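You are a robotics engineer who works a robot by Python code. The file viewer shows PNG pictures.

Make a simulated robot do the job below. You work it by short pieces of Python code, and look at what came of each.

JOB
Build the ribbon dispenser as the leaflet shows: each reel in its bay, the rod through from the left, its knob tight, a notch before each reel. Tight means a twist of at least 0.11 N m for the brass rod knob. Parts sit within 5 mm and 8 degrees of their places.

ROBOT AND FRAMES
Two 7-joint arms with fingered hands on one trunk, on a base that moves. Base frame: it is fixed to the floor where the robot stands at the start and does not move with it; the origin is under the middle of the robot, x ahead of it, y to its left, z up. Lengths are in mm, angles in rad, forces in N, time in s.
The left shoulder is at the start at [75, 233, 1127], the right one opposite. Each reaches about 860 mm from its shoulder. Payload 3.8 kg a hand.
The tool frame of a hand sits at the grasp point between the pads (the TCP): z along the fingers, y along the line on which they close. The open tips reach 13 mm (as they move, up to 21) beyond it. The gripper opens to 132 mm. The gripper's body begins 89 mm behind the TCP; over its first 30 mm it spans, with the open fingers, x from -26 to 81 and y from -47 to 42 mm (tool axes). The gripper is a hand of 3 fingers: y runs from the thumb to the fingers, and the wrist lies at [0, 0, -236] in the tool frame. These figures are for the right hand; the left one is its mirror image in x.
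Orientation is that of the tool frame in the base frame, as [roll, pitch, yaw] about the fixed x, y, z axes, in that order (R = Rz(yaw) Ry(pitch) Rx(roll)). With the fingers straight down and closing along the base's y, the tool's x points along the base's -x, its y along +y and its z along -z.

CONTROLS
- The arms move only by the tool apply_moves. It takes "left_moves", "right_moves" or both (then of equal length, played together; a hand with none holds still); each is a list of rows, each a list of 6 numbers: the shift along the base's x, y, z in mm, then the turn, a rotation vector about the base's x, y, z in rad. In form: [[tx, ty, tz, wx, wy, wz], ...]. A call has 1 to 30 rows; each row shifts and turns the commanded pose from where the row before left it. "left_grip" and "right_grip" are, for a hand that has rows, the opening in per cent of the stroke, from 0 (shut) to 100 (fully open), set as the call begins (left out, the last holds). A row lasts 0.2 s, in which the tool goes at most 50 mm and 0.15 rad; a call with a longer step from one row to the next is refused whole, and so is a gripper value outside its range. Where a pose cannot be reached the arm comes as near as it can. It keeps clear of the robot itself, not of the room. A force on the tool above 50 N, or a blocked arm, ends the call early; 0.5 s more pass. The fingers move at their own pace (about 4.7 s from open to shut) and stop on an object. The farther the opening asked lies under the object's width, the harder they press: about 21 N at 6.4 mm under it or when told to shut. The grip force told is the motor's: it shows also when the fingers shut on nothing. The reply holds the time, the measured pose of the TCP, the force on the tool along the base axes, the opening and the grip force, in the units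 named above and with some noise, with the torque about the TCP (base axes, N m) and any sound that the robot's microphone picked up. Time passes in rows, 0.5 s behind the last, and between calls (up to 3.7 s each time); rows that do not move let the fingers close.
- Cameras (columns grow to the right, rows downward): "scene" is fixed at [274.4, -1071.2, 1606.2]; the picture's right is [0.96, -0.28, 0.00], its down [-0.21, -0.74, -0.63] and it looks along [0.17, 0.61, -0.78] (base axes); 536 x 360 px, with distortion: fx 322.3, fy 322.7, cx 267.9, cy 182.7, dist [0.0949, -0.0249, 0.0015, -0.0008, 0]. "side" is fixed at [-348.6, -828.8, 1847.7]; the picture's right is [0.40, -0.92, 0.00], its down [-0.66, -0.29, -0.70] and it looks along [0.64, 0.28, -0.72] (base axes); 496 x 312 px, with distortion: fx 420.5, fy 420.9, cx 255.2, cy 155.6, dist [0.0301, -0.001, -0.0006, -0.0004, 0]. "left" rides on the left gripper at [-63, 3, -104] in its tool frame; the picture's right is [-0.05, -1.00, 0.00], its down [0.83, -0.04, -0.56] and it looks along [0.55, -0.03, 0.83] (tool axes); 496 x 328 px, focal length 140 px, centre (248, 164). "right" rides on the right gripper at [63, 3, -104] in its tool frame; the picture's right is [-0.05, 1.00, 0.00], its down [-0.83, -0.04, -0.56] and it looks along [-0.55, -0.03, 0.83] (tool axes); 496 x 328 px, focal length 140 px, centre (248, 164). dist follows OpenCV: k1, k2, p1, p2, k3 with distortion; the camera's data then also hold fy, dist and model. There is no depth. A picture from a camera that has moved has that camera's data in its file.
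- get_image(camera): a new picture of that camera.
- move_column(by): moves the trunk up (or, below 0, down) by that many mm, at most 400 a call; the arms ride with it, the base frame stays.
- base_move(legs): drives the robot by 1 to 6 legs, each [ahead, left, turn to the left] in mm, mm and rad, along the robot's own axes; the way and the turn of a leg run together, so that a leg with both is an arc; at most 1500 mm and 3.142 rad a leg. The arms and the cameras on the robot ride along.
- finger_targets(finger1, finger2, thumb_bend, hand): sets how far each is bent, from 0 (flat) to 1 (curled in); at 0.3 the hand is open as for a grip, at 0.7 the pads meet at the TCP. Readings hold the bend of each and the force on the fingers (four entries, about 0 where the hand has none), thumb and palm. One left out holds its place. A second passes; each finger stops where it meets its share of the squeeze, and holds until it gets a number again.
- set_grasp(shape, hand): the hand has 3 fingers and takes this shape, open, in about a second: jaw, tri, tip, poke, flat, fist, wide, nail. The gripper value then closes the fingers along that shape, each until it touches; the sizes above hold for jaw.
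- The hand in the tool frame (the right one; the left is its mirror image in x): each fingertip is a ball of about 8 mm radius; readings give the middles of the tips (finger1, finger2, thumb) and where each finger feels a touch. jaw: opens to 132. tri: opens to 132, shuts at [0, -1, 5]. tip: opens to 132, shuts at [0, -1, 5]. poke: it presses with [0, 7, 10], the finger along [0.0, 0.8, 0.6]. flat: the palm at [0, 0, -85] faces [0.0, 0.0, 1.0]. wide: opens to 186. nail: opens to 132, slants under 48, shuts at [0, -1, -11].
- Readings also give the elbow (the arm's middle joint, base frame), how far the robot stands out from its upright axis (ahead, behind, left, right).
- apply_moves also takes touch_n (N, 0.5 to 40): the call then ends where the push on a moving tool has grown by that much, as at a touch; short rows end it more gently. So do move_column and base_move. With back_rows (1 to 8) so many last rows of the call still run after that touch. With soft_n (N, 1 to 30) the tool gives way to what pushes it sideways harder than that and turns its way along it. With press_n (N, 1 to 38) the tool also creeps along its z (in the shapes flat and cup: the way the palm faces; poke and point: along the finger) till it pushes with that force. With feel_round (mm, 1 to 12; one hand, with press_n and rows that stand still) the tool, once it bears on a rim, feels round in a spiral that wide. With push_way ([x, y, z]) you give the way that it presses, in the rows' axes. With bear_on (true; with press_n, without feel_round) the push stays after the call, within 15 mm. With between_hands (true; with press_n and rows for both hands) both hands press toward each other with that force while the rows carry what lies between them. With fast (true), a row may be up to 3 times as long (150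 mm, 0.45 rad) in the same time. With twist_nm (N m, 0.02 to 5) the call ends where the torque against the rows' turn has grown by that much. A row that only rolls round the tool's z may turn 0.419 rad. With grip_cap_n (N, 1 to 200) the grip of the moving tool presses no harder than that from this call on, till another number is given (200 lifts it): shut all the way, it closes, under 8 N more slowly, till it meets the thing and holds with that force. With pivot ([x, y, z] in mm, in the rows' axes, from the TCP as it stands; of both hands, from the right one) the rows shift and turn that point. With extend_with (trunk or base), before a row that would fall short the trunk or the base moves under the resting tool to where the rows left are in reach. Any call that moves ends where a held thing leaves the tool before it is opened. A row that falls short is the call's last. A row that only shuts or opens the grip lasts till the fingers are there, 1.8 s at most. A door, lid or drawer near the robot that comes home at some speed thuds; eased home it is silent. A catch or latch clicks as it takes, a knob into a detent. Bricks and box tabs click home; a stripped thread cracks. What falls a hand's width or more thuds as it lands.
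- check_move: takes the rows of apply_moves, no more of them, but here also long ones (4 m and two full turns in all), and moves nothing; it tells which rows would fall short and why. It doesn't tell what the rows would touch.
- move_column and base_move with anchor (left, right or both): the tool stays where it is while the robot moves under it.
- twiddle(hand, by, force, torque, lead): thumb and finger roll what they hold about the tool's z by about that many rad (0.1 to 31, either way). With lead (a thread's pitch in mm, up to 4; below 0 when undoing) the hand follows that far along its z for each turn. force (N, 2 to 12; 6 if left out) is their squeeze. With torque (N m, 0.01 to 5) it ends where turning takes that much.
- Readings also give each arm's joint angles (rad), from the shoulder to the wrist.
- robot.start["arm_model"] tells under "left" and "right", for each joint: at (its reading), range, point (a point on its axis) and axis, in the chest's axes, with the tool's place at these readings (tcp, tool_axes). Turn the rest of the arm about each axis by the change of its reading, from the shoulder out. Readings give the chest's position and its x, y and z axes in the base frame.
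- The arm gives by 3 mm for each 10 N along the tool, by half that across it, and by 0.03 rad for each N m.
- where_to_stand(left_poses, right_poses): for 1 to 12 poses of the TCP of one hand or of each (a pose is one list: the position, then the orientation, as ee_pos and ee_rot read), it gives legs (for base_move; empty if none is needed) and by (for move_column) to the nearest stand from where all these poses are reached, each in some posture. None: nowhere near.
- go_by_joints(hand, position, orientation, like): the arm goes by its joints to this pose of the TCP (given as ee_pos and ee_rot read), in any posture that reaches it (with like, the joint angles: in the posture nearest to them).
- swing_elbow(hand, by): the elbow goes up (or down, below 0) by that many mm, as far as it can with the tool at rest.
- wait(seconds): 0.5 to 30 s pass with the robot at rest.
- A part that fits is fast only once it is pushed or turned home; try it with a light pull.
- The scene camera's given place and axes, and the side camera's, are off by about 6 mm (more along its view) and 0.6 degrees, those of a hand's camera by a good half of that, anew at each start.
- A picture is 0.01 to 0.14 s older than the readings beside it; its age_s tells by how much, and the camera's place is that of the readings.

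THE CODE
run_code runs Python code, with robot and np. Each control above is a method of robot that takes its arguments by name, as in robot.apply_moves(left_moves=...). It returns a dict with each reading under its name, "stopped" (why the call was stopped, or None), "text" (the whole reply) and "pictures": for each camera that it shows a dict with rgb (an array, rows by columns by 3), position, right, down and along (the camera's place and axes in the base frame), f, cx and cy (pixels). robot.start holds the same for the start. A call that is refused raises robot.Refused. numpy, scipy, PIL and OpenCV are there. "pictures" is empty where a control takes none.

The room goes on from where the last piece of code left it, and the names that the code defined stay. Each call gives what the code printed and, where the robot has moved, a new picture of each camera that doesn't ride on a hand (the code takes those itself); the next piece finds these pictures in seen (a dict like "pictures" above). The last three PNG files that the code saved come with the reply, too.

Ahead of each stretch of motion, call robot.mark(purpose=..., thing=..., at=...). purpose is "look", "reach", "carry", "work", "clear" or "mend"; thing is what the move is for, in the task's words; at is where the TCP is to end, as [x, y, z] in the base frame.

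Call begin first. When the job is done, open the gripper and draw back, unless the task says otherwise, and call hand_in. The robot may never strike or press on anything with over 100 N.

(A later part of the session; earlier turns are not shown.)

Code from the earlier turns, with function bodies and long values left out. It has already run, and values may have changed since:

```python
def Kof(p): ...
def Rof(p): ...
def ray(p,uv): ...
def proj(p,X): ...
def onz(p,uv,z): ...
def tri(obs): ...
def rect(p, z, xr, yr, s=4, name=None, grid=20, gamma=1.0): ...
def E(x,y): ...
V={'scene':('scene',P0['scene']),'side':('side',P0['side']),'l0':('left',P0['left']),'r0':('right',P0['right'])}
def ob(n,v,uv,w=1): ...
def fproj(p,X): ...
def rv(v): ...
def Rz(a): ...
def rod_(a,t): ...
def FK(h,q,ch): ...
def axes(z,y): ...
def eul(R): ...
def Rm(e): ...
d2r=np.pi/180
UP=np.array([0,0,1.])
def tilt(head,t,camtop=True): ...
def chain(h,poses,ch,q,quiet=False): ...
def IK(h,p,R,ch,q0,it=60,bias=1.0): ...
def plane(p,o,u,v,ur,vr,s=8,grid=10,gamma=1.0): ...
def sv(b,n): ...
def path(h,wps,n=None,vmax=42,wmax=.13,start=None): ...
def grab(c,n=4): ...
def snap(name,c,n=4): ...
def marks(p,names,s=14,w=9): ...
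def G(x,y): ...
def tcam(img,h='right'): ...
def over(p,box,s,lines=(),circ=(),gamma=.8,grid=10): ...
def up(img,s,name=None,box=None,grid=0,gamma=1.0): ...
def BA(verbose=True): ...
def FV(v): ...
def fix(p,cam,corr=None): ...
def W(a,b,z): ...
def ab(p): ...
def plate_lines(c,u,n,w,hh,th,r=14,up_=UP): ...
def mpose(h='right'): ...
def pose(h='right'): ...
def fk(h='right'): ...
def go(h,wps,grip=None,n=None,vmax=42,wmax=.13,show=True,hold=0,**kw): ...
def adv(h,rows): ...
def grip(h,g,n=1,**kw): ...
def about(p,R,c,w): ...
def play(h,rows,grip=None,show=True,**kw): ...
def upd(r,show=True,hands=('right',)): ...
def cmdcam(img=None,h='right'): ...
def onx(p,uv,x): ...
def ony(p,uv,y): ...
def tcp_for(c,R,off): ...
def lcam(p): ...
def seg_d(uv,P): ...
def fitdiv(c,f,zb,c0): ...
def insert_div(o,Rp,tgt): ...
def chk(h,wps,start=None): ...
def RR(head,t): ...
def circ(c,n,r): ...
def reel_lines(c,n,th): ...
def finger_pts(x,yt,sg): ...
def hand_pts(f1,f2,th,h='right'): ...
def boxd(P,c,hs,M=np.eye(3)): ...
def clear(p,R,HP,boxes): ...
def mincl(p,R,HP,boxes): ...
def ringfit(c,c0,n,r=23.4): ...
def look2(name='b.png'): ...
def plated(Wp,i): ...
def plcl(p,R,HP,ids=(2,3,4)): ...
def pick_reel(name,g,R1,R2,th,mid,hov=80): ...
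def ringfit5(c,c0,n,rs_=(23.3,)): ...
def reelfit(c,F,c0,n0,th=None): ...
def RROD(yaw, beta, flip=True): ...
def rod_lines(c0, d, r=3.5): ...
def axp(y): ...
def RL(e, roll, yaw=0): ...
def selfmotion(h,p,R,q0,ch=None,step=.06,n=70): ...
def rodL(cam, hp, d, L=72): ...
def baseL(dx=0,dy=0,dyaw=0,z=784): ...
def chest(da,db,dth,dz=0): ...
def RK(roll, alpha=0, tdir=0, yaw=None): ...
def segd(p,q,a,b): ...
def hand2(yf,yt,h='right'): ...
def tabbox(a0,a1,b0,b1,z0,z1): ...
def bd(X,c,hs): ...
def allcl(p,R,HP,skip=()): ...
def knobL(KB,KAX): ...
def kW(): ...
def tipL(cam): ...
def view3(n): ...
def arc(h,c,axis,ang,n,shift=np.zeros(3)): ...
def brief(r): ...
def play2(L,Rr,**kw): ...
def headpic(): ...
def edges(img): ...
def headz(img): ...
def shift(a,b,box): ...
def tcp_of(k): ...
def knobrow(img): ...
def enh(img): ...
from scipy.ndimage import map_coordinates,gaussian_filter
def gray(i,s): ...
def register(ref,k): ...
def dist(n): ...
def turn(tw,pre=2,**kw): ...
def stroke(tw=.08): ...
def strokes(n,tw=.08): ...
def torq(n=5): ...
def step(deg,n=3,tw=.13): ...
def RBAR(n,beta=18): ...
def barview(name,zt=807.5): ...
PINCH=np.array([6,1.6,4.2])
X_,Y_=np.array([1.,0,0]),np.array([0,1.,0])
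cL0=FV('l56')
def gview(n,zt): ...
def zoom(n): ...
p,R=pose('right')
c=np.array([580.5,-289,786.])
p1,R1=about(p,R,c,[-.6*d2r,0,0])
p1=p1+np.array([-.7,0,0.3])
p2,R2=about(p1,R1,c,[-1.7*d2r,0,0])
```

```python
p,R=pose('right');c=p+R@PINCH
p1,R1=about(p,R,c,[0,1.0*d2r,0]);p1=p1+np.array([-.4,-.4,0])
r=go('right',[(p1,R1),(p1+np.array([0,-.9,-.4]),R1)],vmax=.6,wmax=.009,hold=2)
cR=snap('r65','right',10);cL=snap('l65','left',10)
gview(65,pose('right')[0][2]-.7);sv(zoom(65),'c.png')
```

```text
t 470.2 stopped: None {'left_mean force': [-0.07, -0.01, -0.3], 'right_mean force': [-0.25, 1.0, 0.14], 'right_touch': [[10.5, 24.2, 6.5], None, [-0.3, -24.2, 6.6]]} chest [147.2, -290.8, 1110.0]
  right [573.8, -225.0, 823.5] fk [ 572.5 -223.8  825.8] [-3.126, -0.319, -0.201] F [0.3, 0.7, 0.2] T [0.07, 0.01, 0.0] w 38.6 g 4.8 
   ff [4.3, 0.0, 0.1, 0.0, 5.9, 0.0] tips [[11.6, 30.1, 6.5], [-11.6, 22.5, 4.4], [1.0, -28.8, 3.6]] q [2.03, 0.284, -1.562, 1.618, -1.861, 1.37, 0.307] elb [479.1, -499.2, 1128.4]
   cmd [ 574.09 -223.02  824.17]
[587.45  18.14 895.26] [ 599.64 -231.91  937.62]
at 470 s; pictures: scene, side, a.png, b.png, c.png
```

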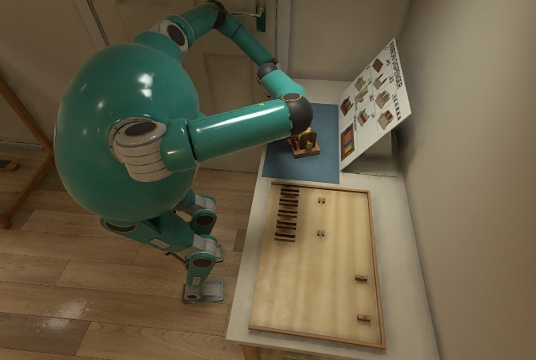

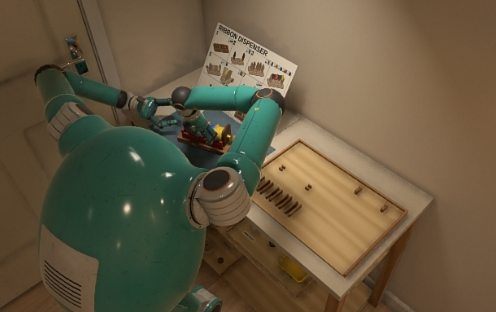

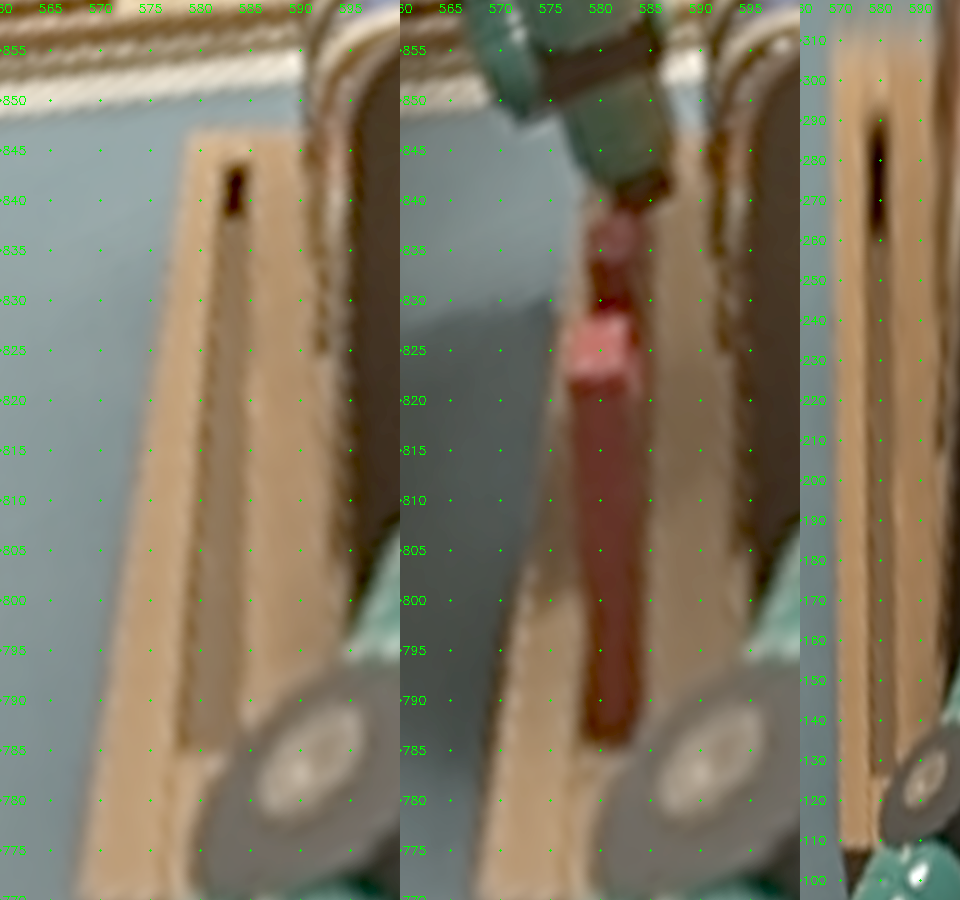

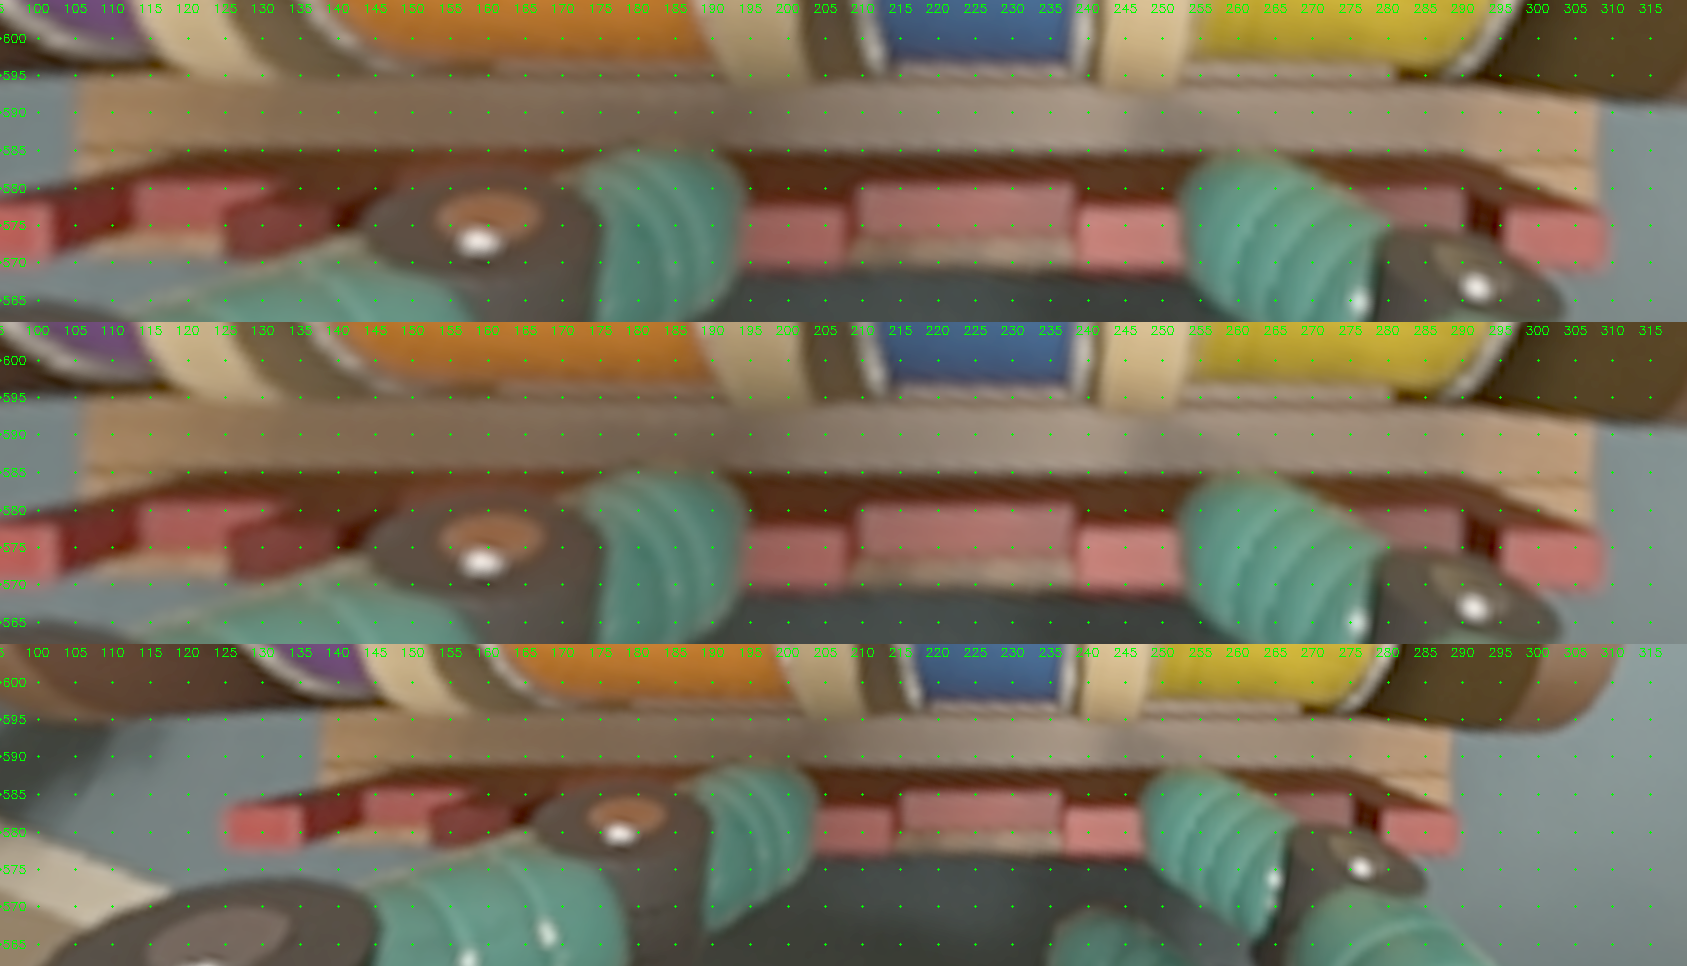

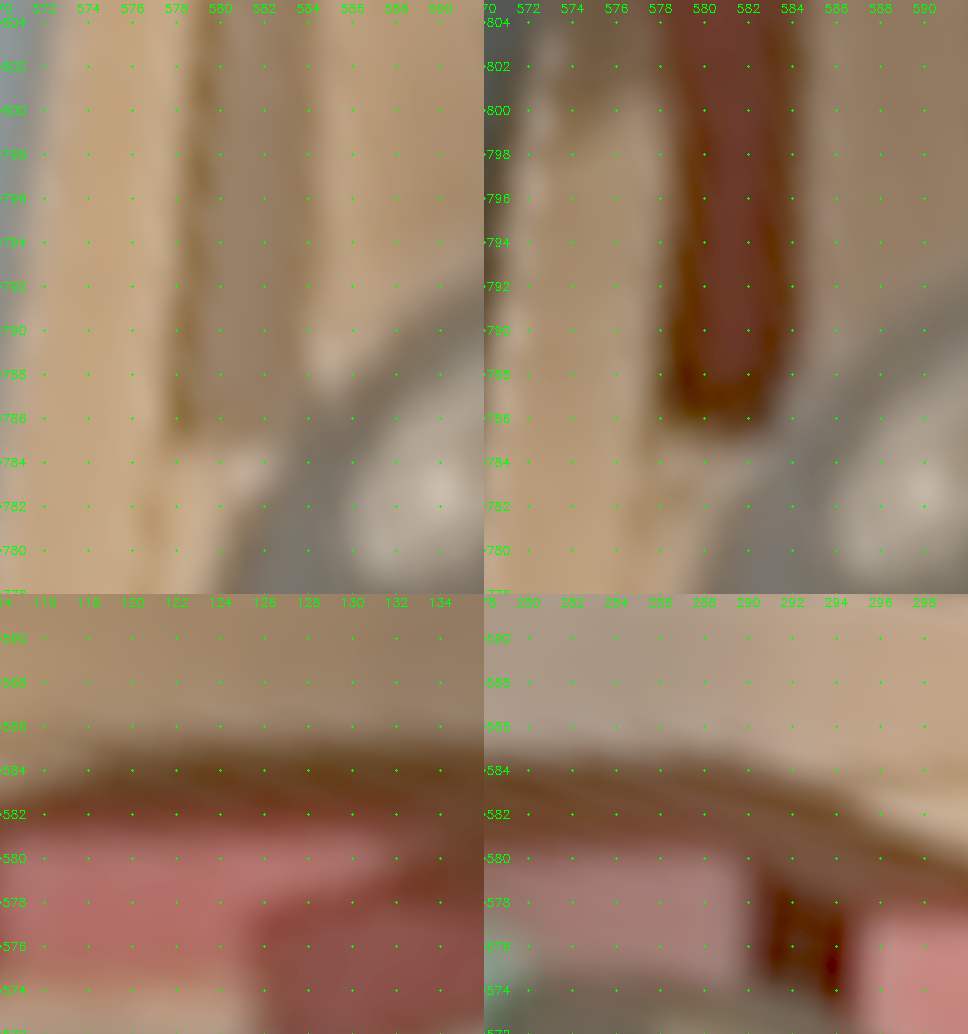

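```python
def foot(n):
    cL=dict(cL0);cL['rgb']=V['l%d'%n][1]['rgb'];out=[]
    a=plane(cL,[0,-125,0],X_,UP,(574,588),(790,818),s=10,grid=0).astype(float)
    red=np.clip((a[...,0]-a[...,1])/(a.sum(2)+1)-.14,0,None);xs=574+np.arange(a.shape[1])/10;zs=818-np.arange(a.shape[0])/10
    cx=(red*xs).sum(1)/red.sum(1);k=np.polyfit(zs,cx,1)
    b=plane(cL,[0,-125,0],X_,UP,(np.polyval(k,820)-1,np.polyval(k,820)+1),(800,834),s=10,grid=0).astype(float)[...,0].mean(1)[::-1]
    top=800+np.argmax(b>(b[:40].mean()+b.max())/2)/10
    cc=cmdcam(V['r%d'%n][1]['rgb'],'right') if n==LASTN[0] else FV('r%d'%n)
    pr=plane(cc,[0,0,785],-Y_,X_,(276,286),(578,598),s=10,grid=0).astype(float)[...,1].mean(1)[::-1];d=np.gradient(gaussian_filter(pr,3))
    e=578+(35+d[35:100].argmax())/10;ref=578+(130+gaussian_filter(pr,3)[130:165].argmin())/10
    print(n,'left foot x %.2f top x %.2f top z %.1f'%(np.polyval(k,785),np.polyval(k,822),top),'| right back edge %.1f ref %.1f diff %.1f'%(e,ref,ref-e))
LASTN=[65]
for n in range(58,66): foot(n)
p,R=pose('right');c=p+R@PINCH
p1,R1=about(p,R,c,[0,0,-.003]);p1=p1+UP*1.5
r=go('right',[(p1,R1)],n=2)
cR=snap('r66','right',10);cL=snap('l66','left',10);LASTN=[66];foot(66)
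sv(zoom(66),'c.png')
```

```text
58 left foot x 581.27 top x 581.36 top z 826.9 | right back edge 584.9 ref 594.4 diff 9.5
59 left foot x 580.47 top x 579.92 top z 824.8 | right back edge 584.1 ref 594.3 diff 10.2
60 left foot x 581.15 top x 580.88 top z 824.4 | right back edge 583.5 ref 594.0 diff 10.5
61 left foot x 580.28 top x 580.05 top z 823.5 | right back edge 583.8 ref 594.1 diff 10.3
62 left foot x 579.70 top x 580.89 top z 823.9 | right back edge 583.9 ref 594.4 diff 10.5
63 left foot x 581.51 top x 581.76 top z 824.6 | right back edge 583.6 ref 593.7 diff 10.1
64 left foot x 581.71 top x 580.63 top z 822.3 | right back edge 584.4 ref 594.3 diff 9.9
65 left foot x 581.69 top x 580.23 top z 822.6 | right back edge 584.8 ref 594.4 diff 9.6
t 471.0 stopped: None {'right_touch': [[9.4, 24.1, 4.7], None, [0.6, -22.5, 3.7]]} chest [147.2, -290.8, 1110.0]
  right [573.8, -223.4, 826.1] fk [ 572.8 -223.8  827.5] [-3.127, -0.319, -0.201] F [0.0, -0.3, -0.7] T [0.02, 0.03, 0.01] w 38.5 g 4.4 
   ff [4.3, 0.0, 0.0, 0.1, 4.7, 0.1] tips [[11.6, 30.1, 6.5], [-11.4, 22.6, 3.5], [0.5, -27.9, 3.4]] q [2.033, 0.284, -1.56, 1.618, -1.859, 1.374, 0.307] elb [479.8, -499.1, 1128.0]
   cmd [ 574.1  -223.    825.67]
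66 left foot x 581.42 top x 580.59 top z 822.7 | right back edge 583.7 ref 594.4 diff 10.7
at 471 s; pictures: scene, side, c.png
```

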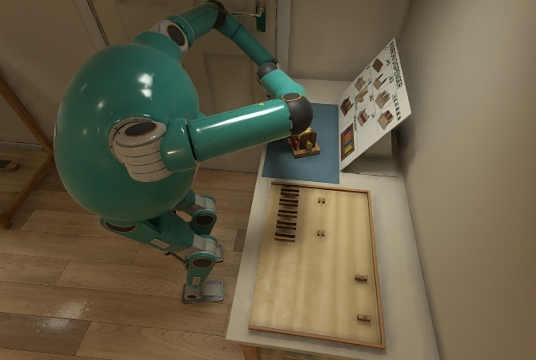

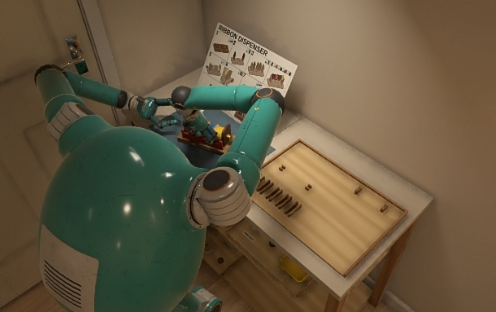

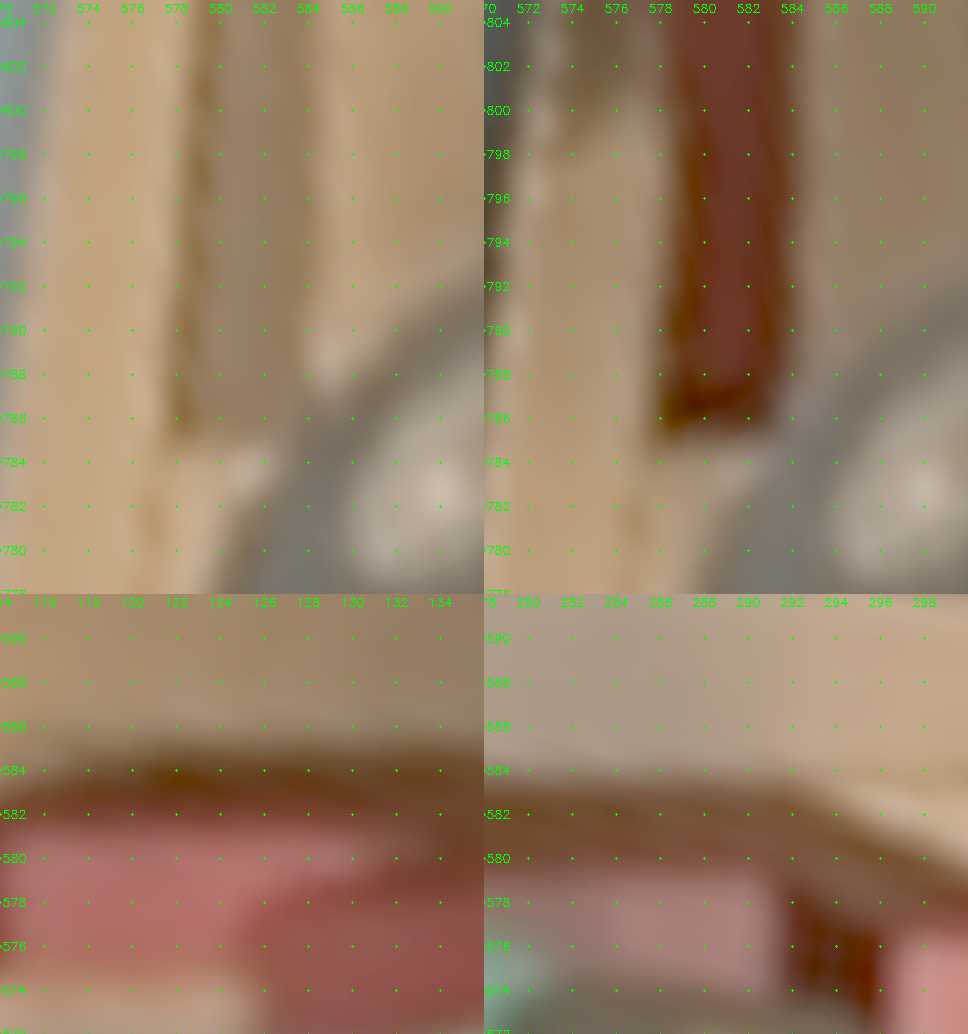

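```python
p,R=pose('right')
r=go('right',[(p+np.array([-.3,0,.3]),R)],n=1)
cR=snap('r67','right',8);cL=snap('l67','left',8);LASTN=[67];foot(67)
p,R=pose('right')
r=go('right',[(p-UP*17,R)],vmax=.9,touch_n=1.9)
cR=snap('r68','right',8);cL=snap('l68','left',8);LASTN=[68];foot(68)
gview(68,pose('right')[0][2]-.7)
```

```text
t 471.5 stopped: None {'right_touch': [[9.7, 24.2, 6.5], None, [1.3, -22.2, 4.7]]} chest [147.2, -290.8, 1110.0]
  right [573.8, -223.3, 826.2] fk [ 573.4 -224.   827.6] [-3.127, -0.319, -0.201] F [0.2, -0.4, -0.5] T [0.03, -0.02, 0.01] w 38.6 g 5.1 
   ff [4.3, 0.0, 0.0, 0.1, 4.3, 0.0] tips [[11.6, 30.1, 6.5], [-11.4, 22.6, 3.5], [0.5, -27.9, 3.4]] q [2.033, 0.284, -1.56, 1.616, -1.859, 1.374, 0.307] elb [479.8, -499.1, 1128.0]
   cmd [ 573.8  -223.    825.97]
67 left foot x 581.27 top x 580.53 top z 822.8 | right back edge 583.4 ref 594.3 diff 10.9
t 474.0 stopped: stopped in row 10 (right hand): the force on the tool changed by as much as was asked; the commanded pose now lies on the row's line, as far along as the tool got {'right_touch': [[9.6, 24.7, 6.2], None, [0.9, -21.8, 6.0]]} chest [147.2, -290.9, 1110.0]
  right [573.4, -224.9, 820.2] fk [ 572.3 -223.2  821.5] [-3.124, -0.317, -0.202] F [0.0, -0.5, 1.2] T [0.01, -0.02, 0.01] w 38.6 g 4.5 
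   ff [4.4, 0.0, 0.1, 0.1, 4.0, 0.0] tips [[12.2, 29.5, 5.5], [-11.5, 22.1, 3.6], [0.5, -28.9, 4.6]] q [2.023, 0.278, -1.566, 1.611, -1.866, 1.367, 0.307] elb [479.5, -499.0, 1122.8]
   cmd [ 573.8  -223.    820.88]
68 left foot x 580.84 top x 580.60 top z 808.3 | right back edge 583.7 ref 594.4 diff 10.7
[587.45  18.14 895.26] [ 599.53 -232.15  934.27]
at 474 s; pictures: scene, side, a.png, b.png
```

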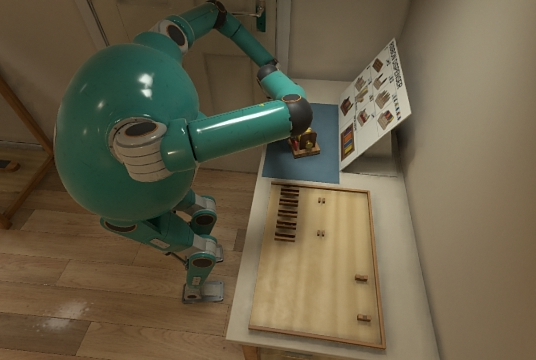

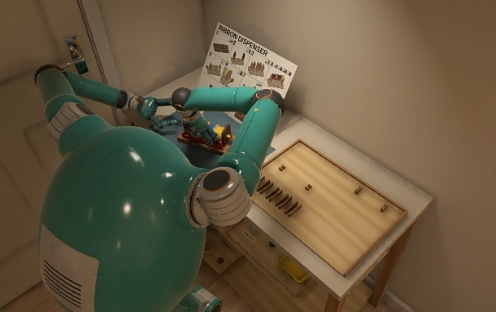

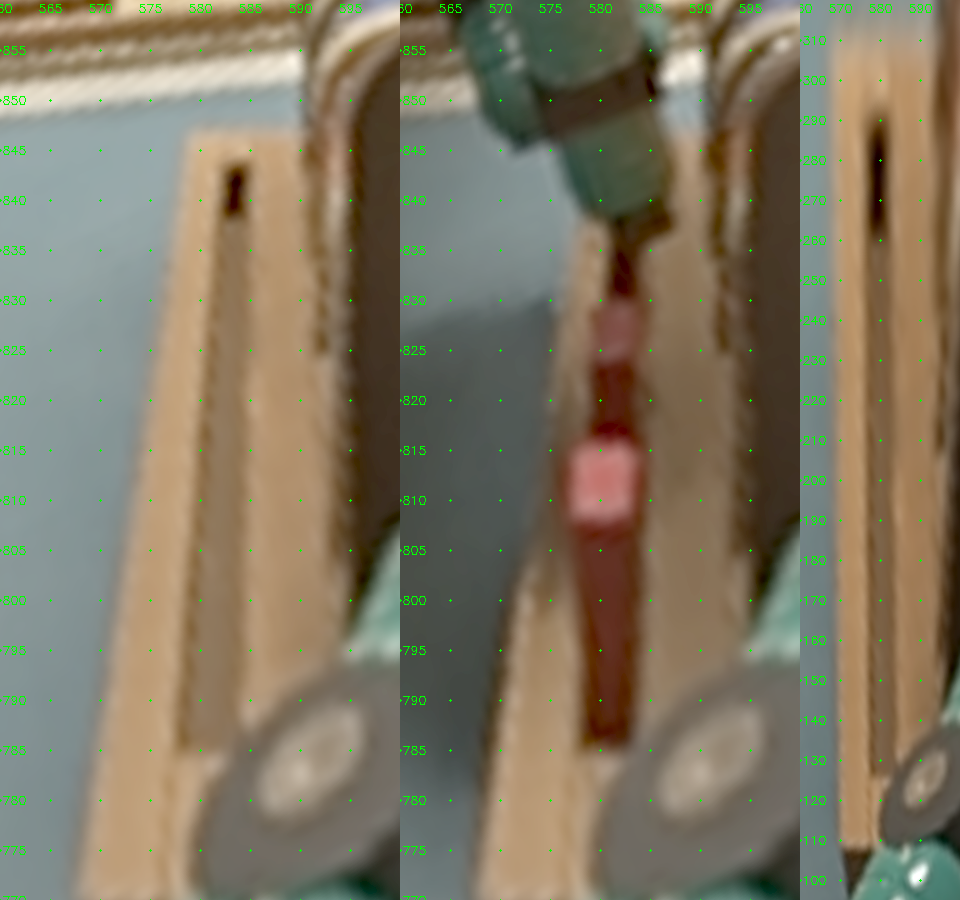

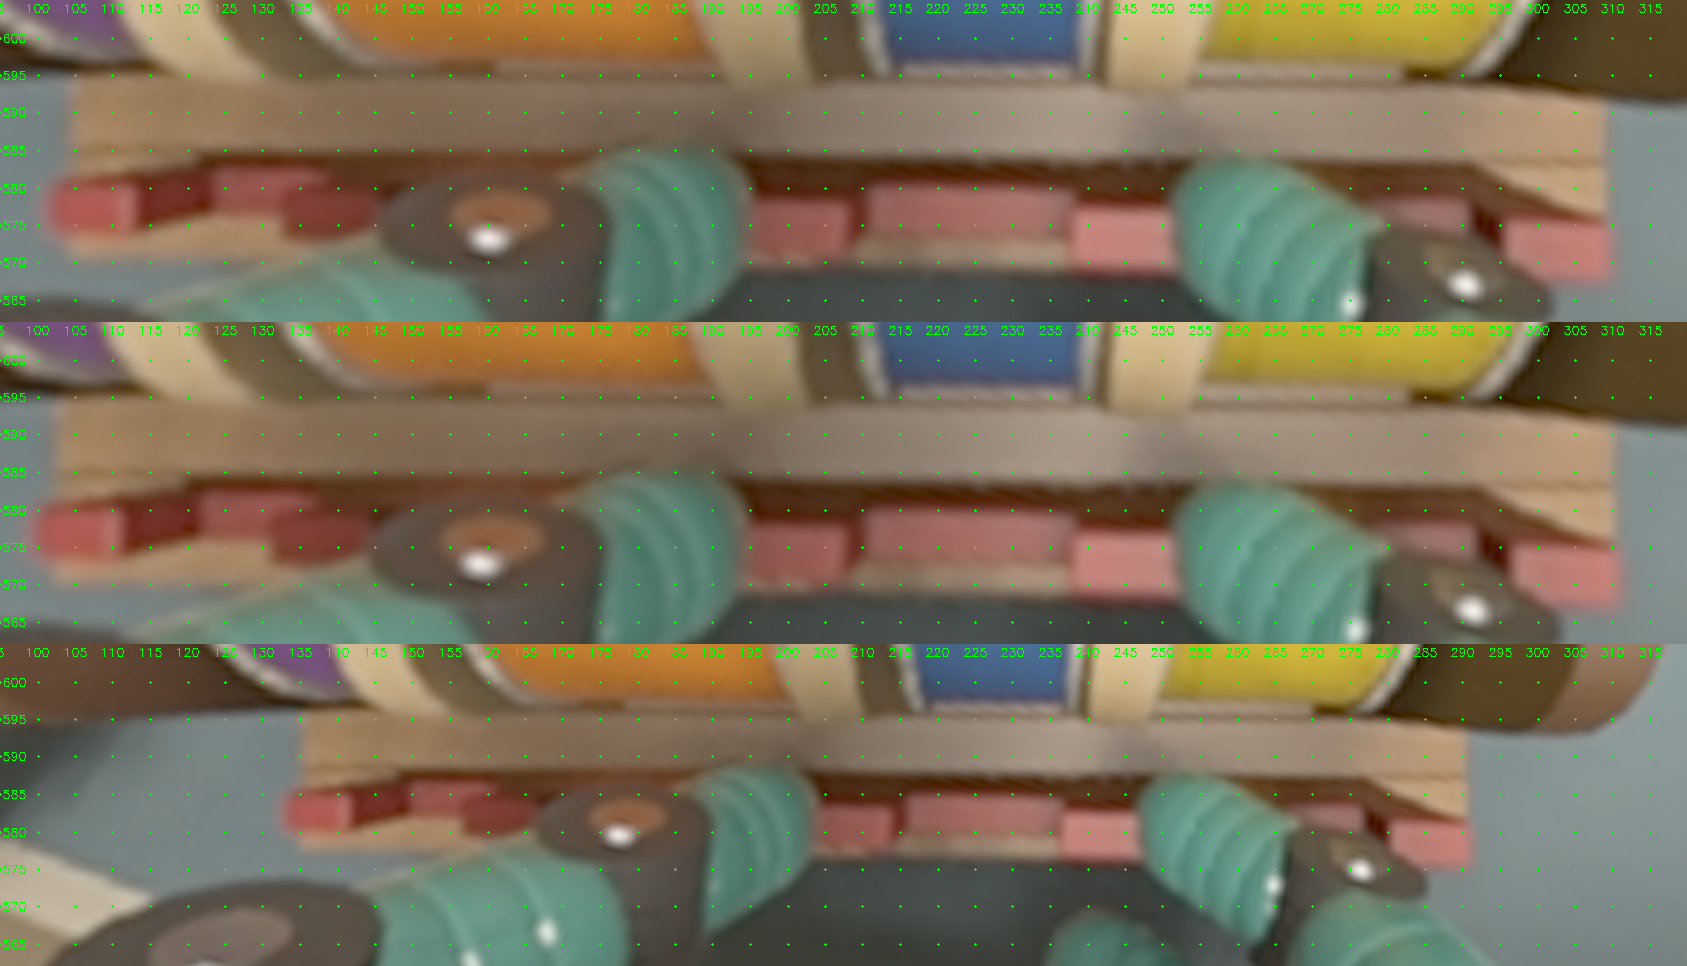

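```python
p,R=pose('right')
r=go('right',[(p+np.array([.3,1.4,.3]),R)],vmax=.7,hold=2)
cR=snap('r69','right',8);cL=snap('l69','left',8);LASTN=[69];foot(69)
p,R=pose('right');c=np.array([581,-124,777.])
p1,R1=about(p,R,c,[2.0*d2r,0,0])
r=go('right',[(p1,R1)],vmax=.8,wmax=.01,touch_n=2.2)
cR=snap('r70','right',8);cL=snap('l70','left',8);LASTN=[70];foot(70)
gview(70,pose('right')[0][2]-.7);sv(zoom(70),'c.png')
```

```text
t 475.4 stopped: None {'left_mean force': [0.12, -0.23, -0.09], 'right_mean force': [-0.02, 0.14, 0.35], 'right_touch': [[9.9, 23.6, 6.3], None, [0.7, -21.8, 6.8]]} chest [147.2, -290.8, 1110.0]
  right [574.3, -222.7, 819.3] fk [ 573.7 -222.7  822.9] [-3.124, -0.314, -0.201] F [0.0, -0.4, 0.7] T [0.05, 0.0, 0.0] w 38.4 g 3.8 
   ff [3.4, 0.0, 0.0, 0.0, 3.1, 0.1] tips [[11.7, 29.7, 6.5], [-12.2, 22.6, 3.6], [0.1, -28.1, 4.3]] q [2.025, 0.278, -1.564, 1.607, -1.864, 1.367, 0.307] elb [480.6, -503.4, 1122.7]
   cmd [ 574.1  -221.6   821.18]
69 left foot x 580.59 top x 580.40 top z 808.1 | right back edge 583.9 ref 594.4 diff 10.5
t 476.7 stopped: stopped in row 4 (right hand): the force on the tool changed by as much as was asked; the commanded pose now lies on the row's line, as far along as the tool got {'right_touch': [[9.6, 23.8, 6.3], None, [-0.1, -22.5, 6.8]]} chest [147.1, -290.8, 1110.0]
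  right [574.1, -222.9, 819.2] fk [ 572.7 -222.4  822.3] [-3.11, -0.318, -0.204] F [-0.4, 0.8, 1.9] T [0.04, -0.02, 0.0] w 37.2 g 5.5 
   ff [4.4, 0.0, 0.0, 0.0, 4.9, 0.0] tips [[11.6, 29.2, 5.7], [-11.7, 21.9, 4.5], [0.1, -28.1, 4.3]] q [2.021, 0.284, -1.564, 1.621, -1.876, 1.36, 0.318] elb [482.0, -502.6, 1126.4]
   cmd [ 574.1  -221.84  820.64]
70 left foot x 580.82 top x 580.61 top z 808.1 | right back edge 584.3 ref 594.4 diff 10.1
[587.45  18.14 895.26] [ 599.44 -232.38  933.99]
at 477 s; pictures: scene, side, a.png, b.png, c.png
```

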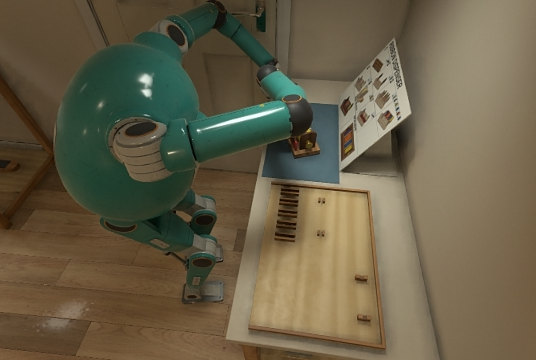

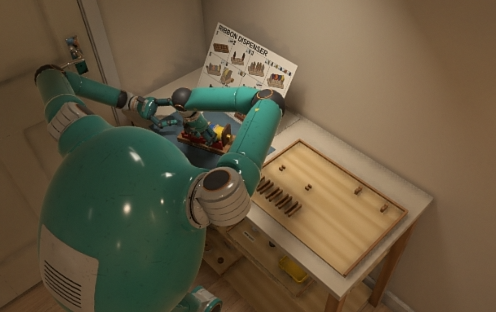

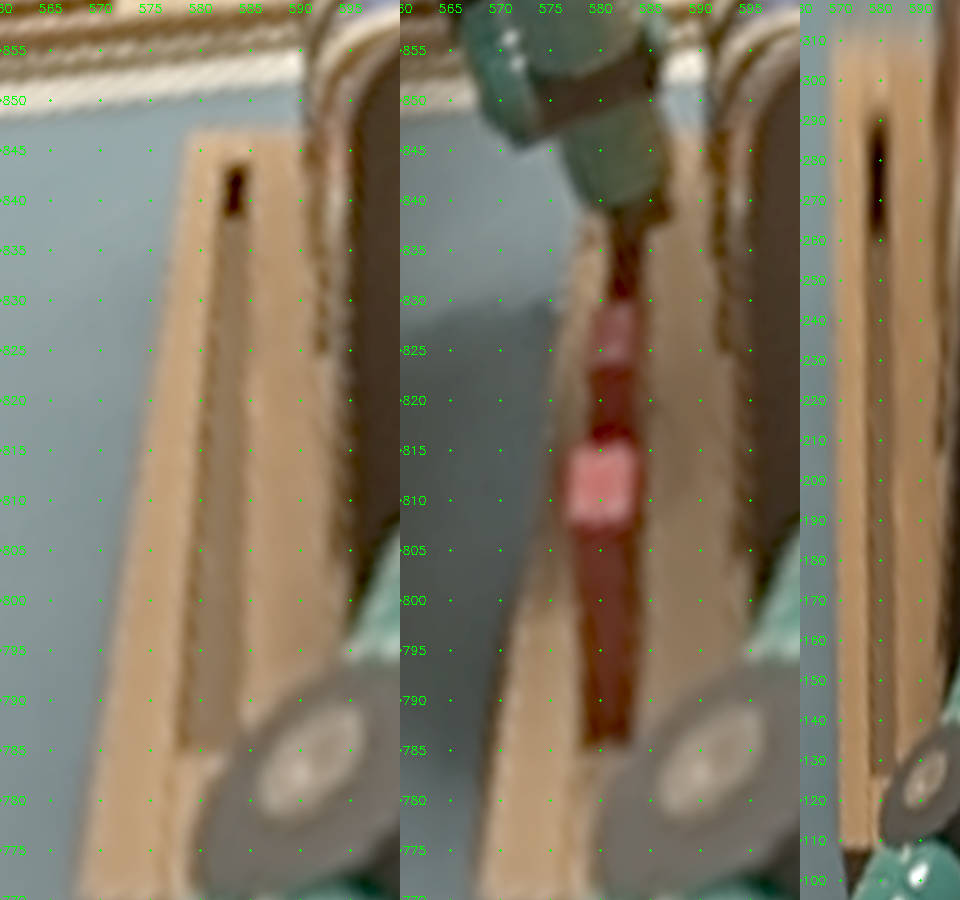

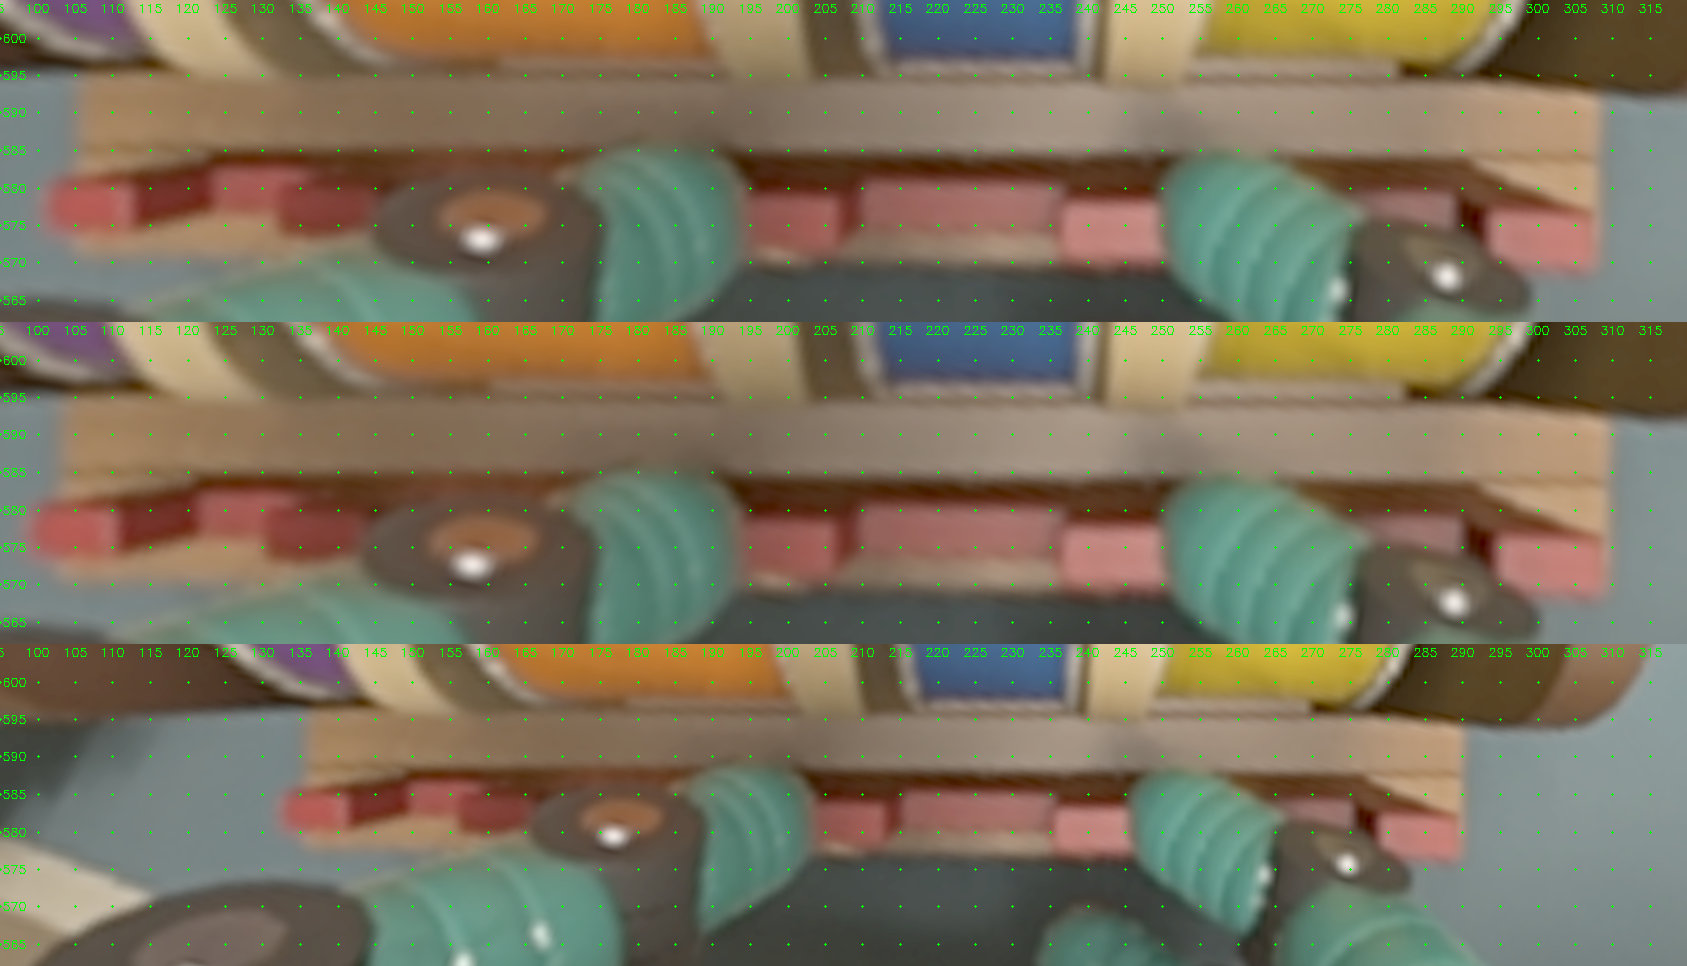

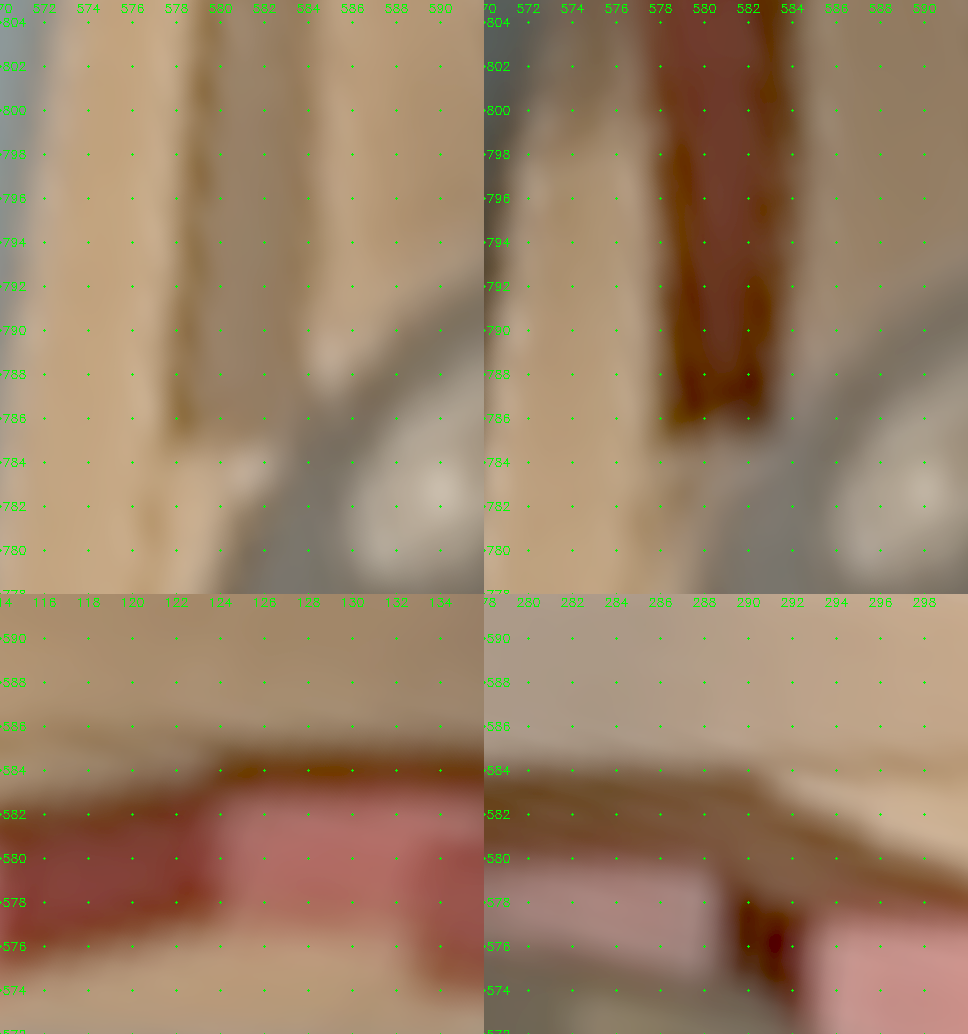

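```python
p,R=pose('right')
r=go('right',[(p+np.array([-.2,1.9,.5]),R)],vmax=.7,hold=3)
cR=snap('r71','right',8);cL=snap('l71','left',8);LASTN=[71];foot(71)
A=zoom(71)
p,R=pose('right')
r=go('right',[(p+np.array([0,0,-5.]),R)],vmax=.7,touch_n=2.2)
cR=snap('r72','right',8);cL=snap('l72','left',8);LASTN=[72];foot(72)
gview(72,pose('right')[0][2]-.7);sv(np.hstack([A,zoom(72)]),'c.png')
```

```text
t 478.8 stopped: None {'left_mean force': [-0.13, 0.33, -0.24], 'right_mean force': [0.54, -1.74, 1.1], 'right_touch': [[10.0, 24.2, 5.7], None, [0.4, -20.9, 8.1]]} chest [147.2, -291.0, 1110.0]
  right [573.3, -220.7, 821.1] fk [ 571.8 -220.2  822.3] [-3.109, -0.311, -0.205] F [0.3, -2.0, 0.7] T [0.03, 0.01, 0.01] w 36.5 g 6.3 
   ff [5.3, 0.0, 0.1, 0.1, 3.9, 0.0] tips [[12.6, 30.0, 6.1], [-11.7, 21.9, 4.5], [0.3, -26.5, 3.8]] q [2.019, 0.281, -1.559, 1.614, -1.868, 1.358, 0.311] elb [481.8, -502.3, 1124.9]
   cmd [ 573.9  -219.94  821.14]
71 left foot x 580.23 top x 580.52 top z 807.2 | right back edge 584.4 ref 594.4 diff 10.0
t 480.6 stopped: stopped in row 7 (right hand): the force on the tool changed by as much as was asked; the commanded pose now lies on the row's line, as far along as the tool got {'right_touch': [[8.1, 26.9, 13.7], None, None]} chest [147.1, -290.9, 1110.0]
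  right [573.6, -221.3, 818.1] fk [ 573.5 -220.6  820.3] [-3.111, -0.311, -0.205] F [0.9, -1.6, 1.1] T [-0.07, 0.02, 0.0] w 37.2 g 0.0 
   ff [2.1, 0.0, 0.0, 0.0, 0.0, 0.1] tips [[12.2, 26.7, 4.5], [-12.0, 25.1, 4.7], [0.4, -28.6, 3.4]] q [2.016, 0.279, -1.562, 1.607, -1.871, 1.356, 0.307] elb [481.4, -500.5, 1121.1]
   cmd [ 573.9  -219.94  819.2 ]
72 left foot x 580.93 top x 580.90 top z 808.2 | right back edge 583.6 ref 594.4 diff 10.8
[587.45  18.14 895.26] [ 600.02 -230.57  932.36]
at 481 s; pictures: scene, side, a.png, b.png, c.png
```

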